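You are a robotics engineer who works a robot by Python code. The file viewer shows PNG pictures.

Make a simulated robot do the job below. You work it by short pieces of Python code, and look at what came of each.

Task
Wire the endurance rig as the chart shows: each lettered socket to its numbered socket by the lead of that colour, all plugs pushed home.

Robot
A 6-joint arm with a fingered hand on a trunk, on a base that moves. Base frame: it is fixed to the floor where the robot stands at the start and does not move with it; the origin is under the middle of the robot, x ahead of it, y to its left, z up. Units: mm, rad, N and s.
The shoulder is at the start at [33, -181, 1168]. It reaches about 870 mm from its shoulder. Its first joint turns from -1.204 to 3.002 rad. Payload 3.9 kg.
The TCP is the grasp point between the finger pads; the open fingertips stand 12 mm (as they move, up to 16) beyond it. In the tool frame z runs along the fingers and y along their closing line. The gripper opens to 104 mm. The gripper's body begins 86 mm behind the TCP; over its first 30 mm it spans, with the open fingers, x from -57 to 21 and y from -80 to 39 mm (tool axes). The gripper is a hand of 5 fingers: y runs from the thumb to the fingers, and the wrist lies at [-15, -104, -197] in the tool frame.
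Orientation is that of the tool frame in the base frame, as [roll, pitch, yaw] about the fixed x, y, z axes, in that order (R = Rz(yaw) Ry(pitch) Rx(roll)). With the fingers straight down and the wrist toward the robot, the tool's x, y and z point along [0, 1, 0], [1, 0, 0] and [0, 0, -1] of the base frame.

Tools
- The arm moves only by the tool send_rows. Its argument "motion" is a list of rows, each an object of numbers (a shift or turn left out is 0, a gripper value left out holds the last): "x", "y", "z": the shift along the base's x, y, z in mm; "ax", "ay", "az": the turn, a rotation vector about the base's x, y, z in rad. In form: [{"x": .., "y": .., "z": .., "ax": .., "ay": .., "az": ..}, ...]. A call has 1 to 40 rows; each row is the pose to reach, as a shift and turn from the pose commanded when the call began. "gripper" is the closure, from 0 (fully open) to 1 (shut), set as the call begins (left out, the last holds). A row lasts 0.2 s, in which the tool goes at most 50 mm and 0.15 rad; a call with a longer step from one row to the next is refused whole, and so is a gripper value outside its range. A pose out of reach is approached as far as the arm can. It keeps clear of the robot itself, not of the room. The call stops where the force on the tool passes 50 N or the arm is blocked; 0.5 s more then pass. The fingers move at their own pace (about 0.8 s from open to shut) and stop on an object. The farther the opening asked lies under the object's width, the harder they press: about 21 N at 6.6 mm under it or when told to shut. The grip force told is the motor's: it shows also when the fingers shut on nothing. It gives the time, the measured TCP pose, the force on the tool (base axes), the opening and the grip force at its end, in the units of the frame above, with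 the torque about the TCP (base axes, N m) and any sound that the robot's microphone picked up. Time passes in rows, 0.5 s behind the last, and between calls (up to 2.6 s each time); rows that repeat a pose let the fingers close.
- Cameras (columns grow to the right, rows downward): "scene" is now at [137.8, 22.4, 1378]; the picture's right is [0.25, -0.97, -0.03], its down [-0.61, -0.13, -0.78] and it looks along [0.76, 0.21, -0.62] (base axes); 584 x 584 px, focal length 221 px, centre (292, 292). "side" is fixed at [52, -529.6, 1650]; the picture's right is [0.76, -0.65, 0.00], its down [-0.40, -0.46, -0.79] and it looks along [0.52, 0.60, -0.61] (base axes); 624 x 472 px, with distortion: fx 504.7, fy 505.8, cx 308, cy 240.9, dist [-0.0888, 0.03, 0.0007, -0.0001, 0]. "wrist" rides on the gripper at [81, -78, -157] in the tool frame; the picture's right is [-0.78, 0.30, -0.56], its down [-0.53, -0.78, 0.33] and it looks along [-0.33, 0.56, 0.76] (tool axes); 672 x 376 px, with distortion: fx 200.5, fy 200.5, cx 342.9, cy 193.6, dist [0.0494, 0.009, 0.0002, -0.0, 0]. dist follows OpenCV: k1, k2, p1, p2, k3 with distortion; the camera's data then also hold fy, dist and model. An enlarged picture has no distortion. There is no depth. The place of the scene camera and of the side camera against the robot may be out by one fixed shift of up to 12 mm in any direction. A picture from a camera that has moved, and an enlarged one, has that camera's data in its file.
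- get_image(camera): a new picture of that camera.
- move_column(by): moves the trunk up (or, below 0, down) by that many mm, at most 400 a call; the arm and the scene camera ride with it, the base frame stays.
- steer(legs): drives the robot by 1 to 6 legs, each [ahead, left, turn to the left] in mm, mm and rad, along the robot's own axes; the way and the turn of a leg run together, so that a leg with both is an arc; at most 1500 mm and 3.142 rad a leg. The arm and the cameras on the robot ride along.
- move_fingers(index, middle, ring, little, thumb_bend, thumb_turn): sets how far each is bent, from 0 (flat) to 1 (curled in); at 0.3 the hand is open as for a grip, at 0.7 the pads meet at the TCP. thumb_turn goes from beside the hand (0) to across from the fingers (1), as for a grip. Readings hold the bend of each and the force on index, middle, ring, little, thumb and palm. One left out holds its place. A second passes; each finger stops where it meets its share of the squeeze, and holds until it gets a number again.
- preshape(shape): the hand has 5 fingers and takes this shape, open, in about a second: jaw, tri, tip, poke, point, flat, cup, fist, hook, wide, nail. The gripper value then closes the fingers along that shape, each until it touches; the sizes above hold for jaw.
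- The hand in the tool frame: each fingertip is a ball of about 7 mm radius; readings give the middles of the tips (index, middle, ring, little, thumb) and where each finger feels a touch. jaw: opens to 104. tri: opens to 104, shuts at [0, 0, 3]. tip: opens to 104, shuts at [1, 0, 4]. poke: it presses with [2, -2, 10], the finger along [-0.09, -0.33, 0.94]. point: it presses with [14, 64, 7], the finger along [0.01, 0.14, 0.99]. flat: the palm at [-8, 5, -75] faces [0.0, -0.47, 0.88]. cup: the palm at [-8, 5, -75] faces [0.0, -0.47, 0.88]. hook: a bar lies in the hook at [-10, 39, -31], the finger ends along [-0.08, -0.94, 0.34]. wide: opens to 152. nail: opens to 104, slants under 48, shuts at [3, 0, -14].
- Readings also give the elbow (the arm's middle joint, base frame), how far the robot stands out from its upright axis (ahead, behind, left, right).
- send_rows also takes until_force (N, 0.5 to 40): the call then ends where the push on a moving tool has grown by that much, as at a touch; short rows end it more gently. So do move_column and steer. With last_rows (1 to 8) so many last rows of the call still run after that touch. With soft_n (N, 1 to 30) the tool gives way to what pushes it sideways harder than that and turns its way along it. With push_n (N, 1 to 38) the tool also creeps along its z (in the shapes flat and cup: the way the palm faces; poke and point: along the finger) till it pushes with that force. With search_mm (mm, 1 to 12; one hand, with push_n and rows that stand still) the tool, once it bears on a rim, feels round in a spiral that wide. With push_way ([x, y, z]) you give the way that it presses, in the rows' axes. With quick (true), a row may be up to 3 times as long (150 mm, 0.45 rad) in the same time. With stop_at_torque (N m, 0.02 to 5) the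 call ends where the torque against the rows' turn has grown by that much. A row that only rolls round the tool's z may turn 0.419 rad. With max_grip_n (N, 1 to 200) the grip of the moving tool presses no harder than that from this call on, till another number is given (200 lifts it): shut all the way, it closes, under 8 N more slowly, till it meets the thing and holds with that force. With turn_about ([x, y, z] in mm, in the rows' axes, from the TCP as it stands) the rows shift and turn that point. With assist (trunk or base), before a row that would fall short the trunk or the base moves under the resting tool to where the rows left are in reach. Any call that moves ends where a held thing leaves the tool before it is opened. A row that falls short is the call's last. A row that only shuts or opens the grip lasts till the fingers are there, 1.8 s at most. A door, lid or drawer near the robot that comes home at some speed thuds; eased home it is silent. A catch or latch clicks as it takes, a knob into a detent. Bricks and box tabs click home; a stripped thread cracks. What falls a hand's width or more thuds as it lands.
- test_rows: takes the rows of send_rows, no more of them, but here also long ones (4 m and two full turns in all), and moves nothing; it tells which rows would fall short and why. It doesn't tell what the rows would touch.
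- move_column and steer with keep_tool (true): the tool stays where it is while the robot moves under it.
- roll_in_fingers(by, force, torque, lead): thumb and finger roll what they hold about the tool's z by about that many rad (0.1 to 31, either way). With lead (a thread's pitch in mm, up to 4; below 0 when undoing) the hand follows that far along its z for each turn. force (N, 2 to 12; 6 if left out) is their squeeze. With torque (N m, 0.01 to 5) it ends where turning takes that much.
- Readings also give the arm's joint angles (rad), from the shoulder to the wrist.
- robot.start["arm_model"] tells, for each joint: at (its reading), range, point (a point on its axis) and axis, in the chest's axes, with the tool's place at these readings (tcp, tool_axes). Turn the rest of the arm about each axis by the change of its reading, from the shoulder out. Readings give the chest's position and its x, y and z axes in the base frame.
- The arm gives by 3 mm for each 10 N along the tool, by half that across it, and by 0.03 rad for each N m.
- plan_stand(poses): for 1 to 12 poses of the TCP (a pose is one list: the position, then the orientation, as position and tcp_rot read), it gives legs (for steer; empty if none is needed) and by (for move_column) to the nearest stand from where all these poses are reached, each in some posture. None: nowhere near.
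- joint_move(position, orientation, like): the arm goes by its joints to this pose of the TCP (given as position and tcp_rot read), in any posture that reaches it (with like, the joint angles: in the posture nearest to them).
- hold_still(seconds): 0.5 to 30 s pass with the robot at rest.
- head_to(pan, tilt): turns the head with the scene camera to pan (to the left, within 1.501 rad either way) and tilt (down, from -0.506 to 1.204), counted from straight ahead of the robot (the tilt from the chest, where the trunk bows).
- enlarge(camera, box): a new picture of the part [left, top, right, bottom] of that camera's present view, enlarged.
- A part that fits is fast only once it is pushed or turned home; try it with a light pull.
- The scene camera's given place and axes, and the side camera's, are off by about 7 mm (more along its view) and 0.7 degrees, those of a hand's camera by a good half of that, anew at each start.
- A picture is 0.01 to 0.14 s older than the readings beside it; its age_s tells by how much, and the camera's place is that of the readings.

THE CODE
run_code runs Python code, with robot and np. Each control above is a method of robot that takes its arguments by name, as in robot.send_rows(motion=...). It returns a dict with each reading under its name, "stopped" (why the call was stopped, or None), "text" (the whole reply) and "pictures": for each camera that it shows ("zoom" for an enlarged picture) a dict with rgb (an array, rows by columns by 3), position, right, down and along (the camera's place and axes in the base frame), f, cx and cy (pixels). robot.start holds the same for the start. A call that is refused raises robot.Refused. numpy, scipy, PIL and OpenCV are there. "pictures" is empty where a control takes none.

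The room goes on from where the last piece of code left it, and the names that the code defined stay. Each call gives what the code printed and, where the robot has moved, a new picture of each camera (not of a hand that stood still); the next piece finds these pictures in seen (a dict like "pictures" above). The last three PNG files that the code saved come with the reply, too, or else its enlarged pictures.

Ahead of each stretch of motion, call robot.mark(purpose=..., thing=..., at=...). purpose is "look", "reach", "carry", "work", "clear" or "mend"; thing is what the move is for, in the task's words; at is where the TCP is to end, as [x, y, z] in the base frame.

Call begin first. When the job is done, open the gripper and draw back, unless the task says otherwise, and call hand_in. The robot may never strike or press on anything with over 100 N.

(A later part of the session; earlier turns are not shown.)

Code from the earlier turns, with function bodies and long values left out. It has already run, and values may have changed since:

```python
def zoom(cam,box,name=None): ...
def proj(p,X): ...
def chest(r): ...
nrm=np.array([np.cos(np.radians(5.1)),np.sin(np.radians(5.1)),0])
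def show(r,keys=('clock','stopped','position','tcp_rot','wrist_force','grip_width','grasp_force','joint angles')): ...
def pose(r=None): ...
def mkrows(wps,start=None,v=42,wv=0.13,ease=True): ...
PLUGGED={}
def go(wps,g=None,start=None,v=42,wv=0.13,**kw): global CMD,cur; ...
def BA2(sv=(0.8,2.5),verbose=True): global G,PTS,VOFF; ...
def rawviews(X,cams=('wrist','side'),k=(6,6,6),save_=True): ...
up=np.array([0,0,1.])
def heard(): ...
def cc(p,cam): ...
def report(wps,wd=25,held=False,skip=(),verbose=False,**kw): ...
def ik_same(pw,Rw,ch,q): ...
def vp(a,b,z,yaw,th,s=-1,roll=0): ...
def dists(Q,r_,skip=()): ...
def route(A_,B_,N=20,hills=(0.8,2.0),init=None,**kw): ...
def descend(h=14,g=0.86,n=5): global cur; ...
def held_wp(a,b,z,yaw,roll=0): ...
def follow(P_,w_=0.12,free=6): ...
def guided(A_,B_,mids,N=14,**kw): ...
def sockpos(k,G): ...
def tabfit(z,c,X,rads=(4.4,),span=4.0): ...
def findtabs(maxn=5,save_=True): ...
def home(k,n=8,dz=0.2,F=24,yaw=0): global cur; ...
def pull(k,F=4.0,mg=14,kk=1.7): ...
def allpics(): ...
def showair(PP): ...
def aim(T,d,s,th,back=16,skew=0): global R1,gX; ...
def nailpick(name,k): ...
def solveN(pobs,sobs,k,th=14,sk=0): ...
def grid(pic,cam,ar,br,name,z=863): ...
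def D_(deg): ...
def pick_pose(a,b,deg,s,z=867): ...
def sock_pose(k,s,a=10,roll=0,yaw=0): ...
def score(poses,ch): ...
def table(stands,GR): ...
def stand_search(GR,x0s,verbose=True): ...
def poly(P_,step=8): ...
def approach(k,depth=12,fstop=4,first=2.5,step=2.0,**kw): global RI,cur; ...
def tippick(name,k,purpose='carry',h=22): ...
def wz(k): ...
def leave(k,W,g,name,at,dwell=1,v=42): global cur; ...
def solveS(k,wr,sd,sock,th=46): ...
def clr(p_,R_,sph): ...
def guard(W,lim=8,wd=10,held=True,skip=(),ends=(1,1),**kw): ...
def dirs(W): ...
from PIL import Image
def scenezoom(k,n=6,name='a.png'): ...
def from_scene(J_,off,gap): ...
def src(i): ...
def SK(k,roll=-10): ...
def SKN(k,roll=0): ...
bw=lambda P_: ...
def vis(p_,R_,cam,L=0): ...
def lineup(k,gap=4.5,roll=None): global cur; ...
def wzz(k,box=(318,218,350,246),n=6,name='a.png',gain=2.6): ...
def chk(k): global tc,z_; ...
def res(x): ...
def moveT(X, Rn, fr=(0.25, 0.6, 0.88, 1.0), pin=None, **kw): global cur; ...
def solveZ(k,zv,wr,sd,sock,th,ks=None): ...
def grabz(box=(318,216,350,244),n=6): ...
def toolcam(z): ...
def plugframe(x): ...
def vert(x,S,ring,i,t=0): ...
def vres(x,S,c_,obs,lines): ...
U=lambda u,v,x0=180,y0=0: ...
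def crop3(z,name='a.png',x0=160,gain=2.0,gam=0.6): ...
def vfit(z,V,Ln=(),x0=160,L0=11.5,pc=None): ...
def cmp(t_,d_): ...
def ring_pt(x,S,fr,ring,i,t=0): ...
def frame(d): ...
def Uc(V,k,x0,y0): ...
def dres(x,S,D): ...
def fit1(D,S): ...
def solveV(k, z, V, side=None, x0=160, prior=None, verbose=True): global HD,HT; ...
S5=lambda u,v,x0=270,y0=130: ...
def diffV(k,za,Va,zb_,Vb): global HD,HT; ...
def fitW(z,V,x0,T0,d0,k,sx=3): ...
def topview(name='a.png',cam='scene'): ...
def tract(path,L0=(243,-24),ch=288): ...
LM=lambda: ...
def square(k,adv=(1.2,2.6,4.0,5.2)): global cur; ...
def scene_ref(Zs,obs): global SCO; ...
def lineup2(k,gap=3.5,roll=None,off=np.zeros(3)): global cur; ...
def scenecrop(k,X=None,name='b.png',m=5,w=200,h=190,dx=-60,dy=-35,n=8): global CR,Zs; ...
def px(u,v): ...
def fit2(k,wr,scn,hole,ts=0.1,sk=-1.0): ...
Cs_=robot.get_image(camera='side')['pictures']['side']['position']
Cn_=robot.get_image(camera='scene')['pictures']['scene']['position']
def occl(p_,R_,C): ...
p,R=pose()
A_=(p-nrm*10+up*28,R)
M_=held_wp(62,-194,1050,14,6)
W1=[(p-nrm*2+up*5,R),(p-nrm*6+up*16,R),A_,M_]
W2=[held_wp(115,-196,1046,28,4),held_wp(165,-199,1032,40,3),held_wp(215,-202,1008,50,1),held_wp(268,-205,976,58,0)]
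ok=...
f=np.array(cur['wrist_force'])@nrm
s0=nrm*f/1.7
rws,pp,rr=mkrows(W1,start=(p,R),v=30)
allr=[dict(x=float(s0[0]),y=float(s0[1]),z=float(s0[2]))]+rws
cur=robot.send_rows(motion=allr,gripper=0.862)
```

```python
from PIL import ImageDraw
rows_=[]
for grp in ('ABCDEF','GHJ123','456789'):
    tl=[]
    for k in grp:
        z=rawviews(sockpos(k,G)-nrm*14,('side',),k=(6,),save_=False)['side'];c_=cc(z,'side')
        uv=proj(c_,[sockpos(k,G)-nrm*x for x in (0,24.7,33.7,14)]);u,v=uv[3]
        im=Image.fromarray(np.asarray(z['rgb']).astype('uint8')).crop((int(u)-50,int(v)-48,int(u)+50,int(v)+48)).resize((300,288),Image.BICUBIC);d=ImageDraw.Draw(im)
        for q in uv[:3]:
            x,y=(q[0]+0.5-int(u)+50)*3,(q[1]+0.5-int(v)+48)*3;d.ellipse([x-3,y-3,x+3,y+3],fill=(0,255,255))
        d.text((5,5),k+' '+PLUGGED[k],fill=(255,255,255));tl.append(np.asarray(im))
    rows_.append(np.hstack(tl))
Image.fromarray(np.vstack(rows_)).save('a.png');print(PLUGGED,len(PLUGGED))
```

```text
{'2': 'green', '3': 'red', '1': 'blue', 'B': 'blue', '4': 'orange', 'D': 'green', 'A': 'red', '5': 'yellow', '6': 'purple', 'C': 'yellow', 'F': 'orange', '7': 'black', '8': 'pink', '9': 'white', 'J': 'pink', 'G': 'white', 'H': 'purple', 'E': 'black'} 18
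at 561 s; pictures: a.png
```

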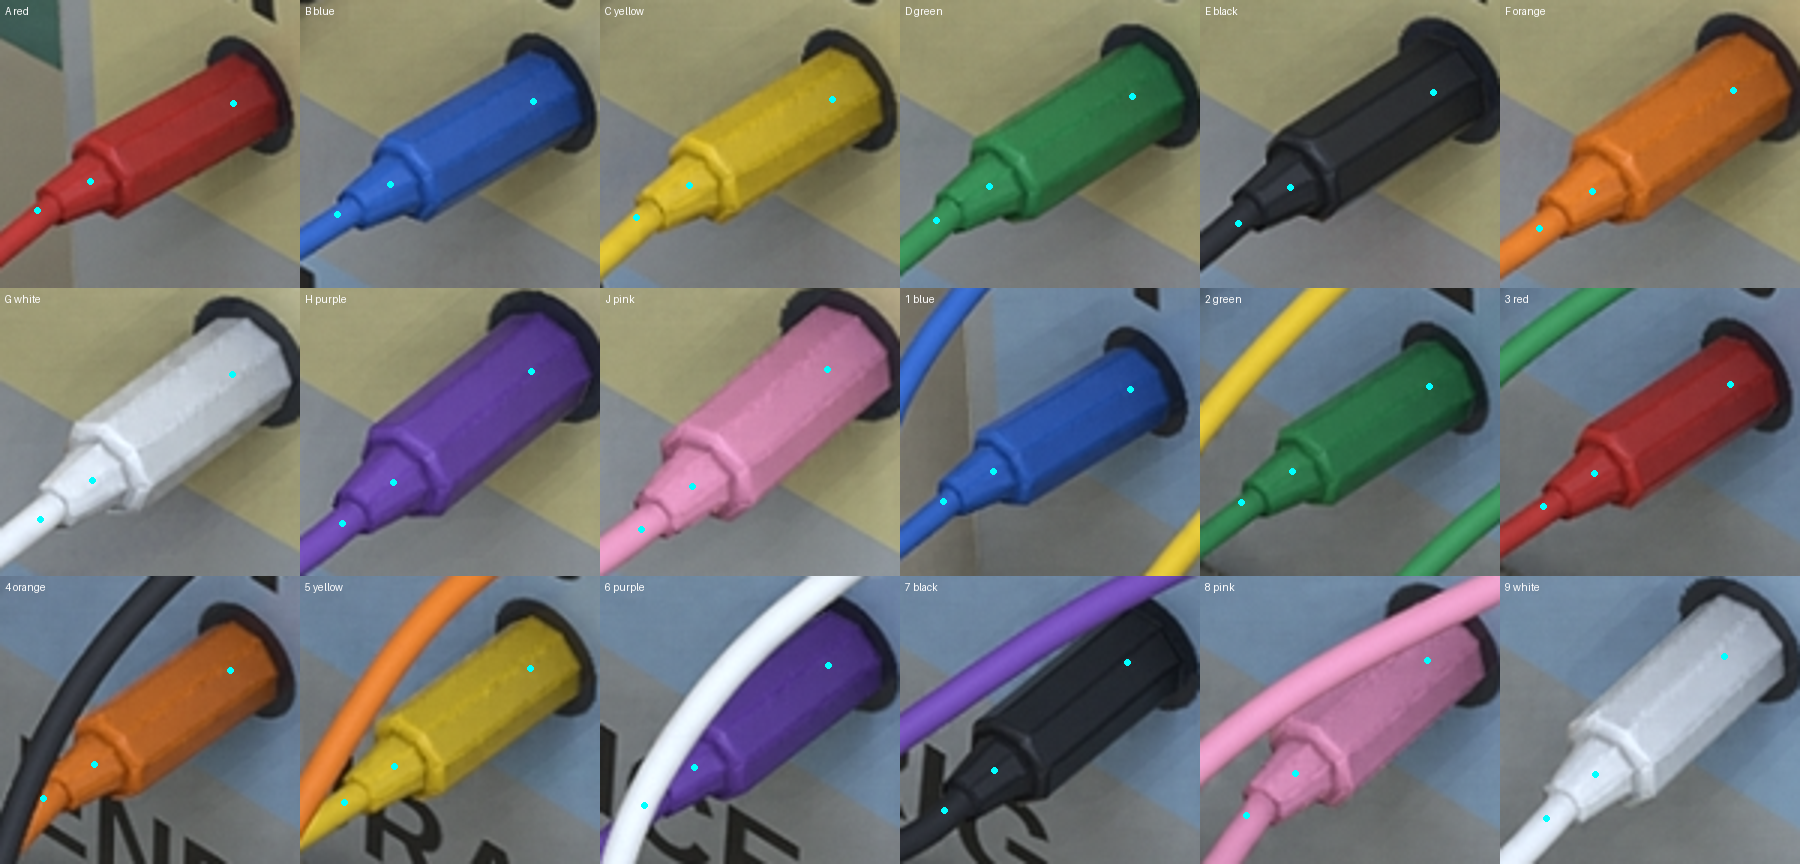

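Request:
hand_in()

```text
Handed in.
```

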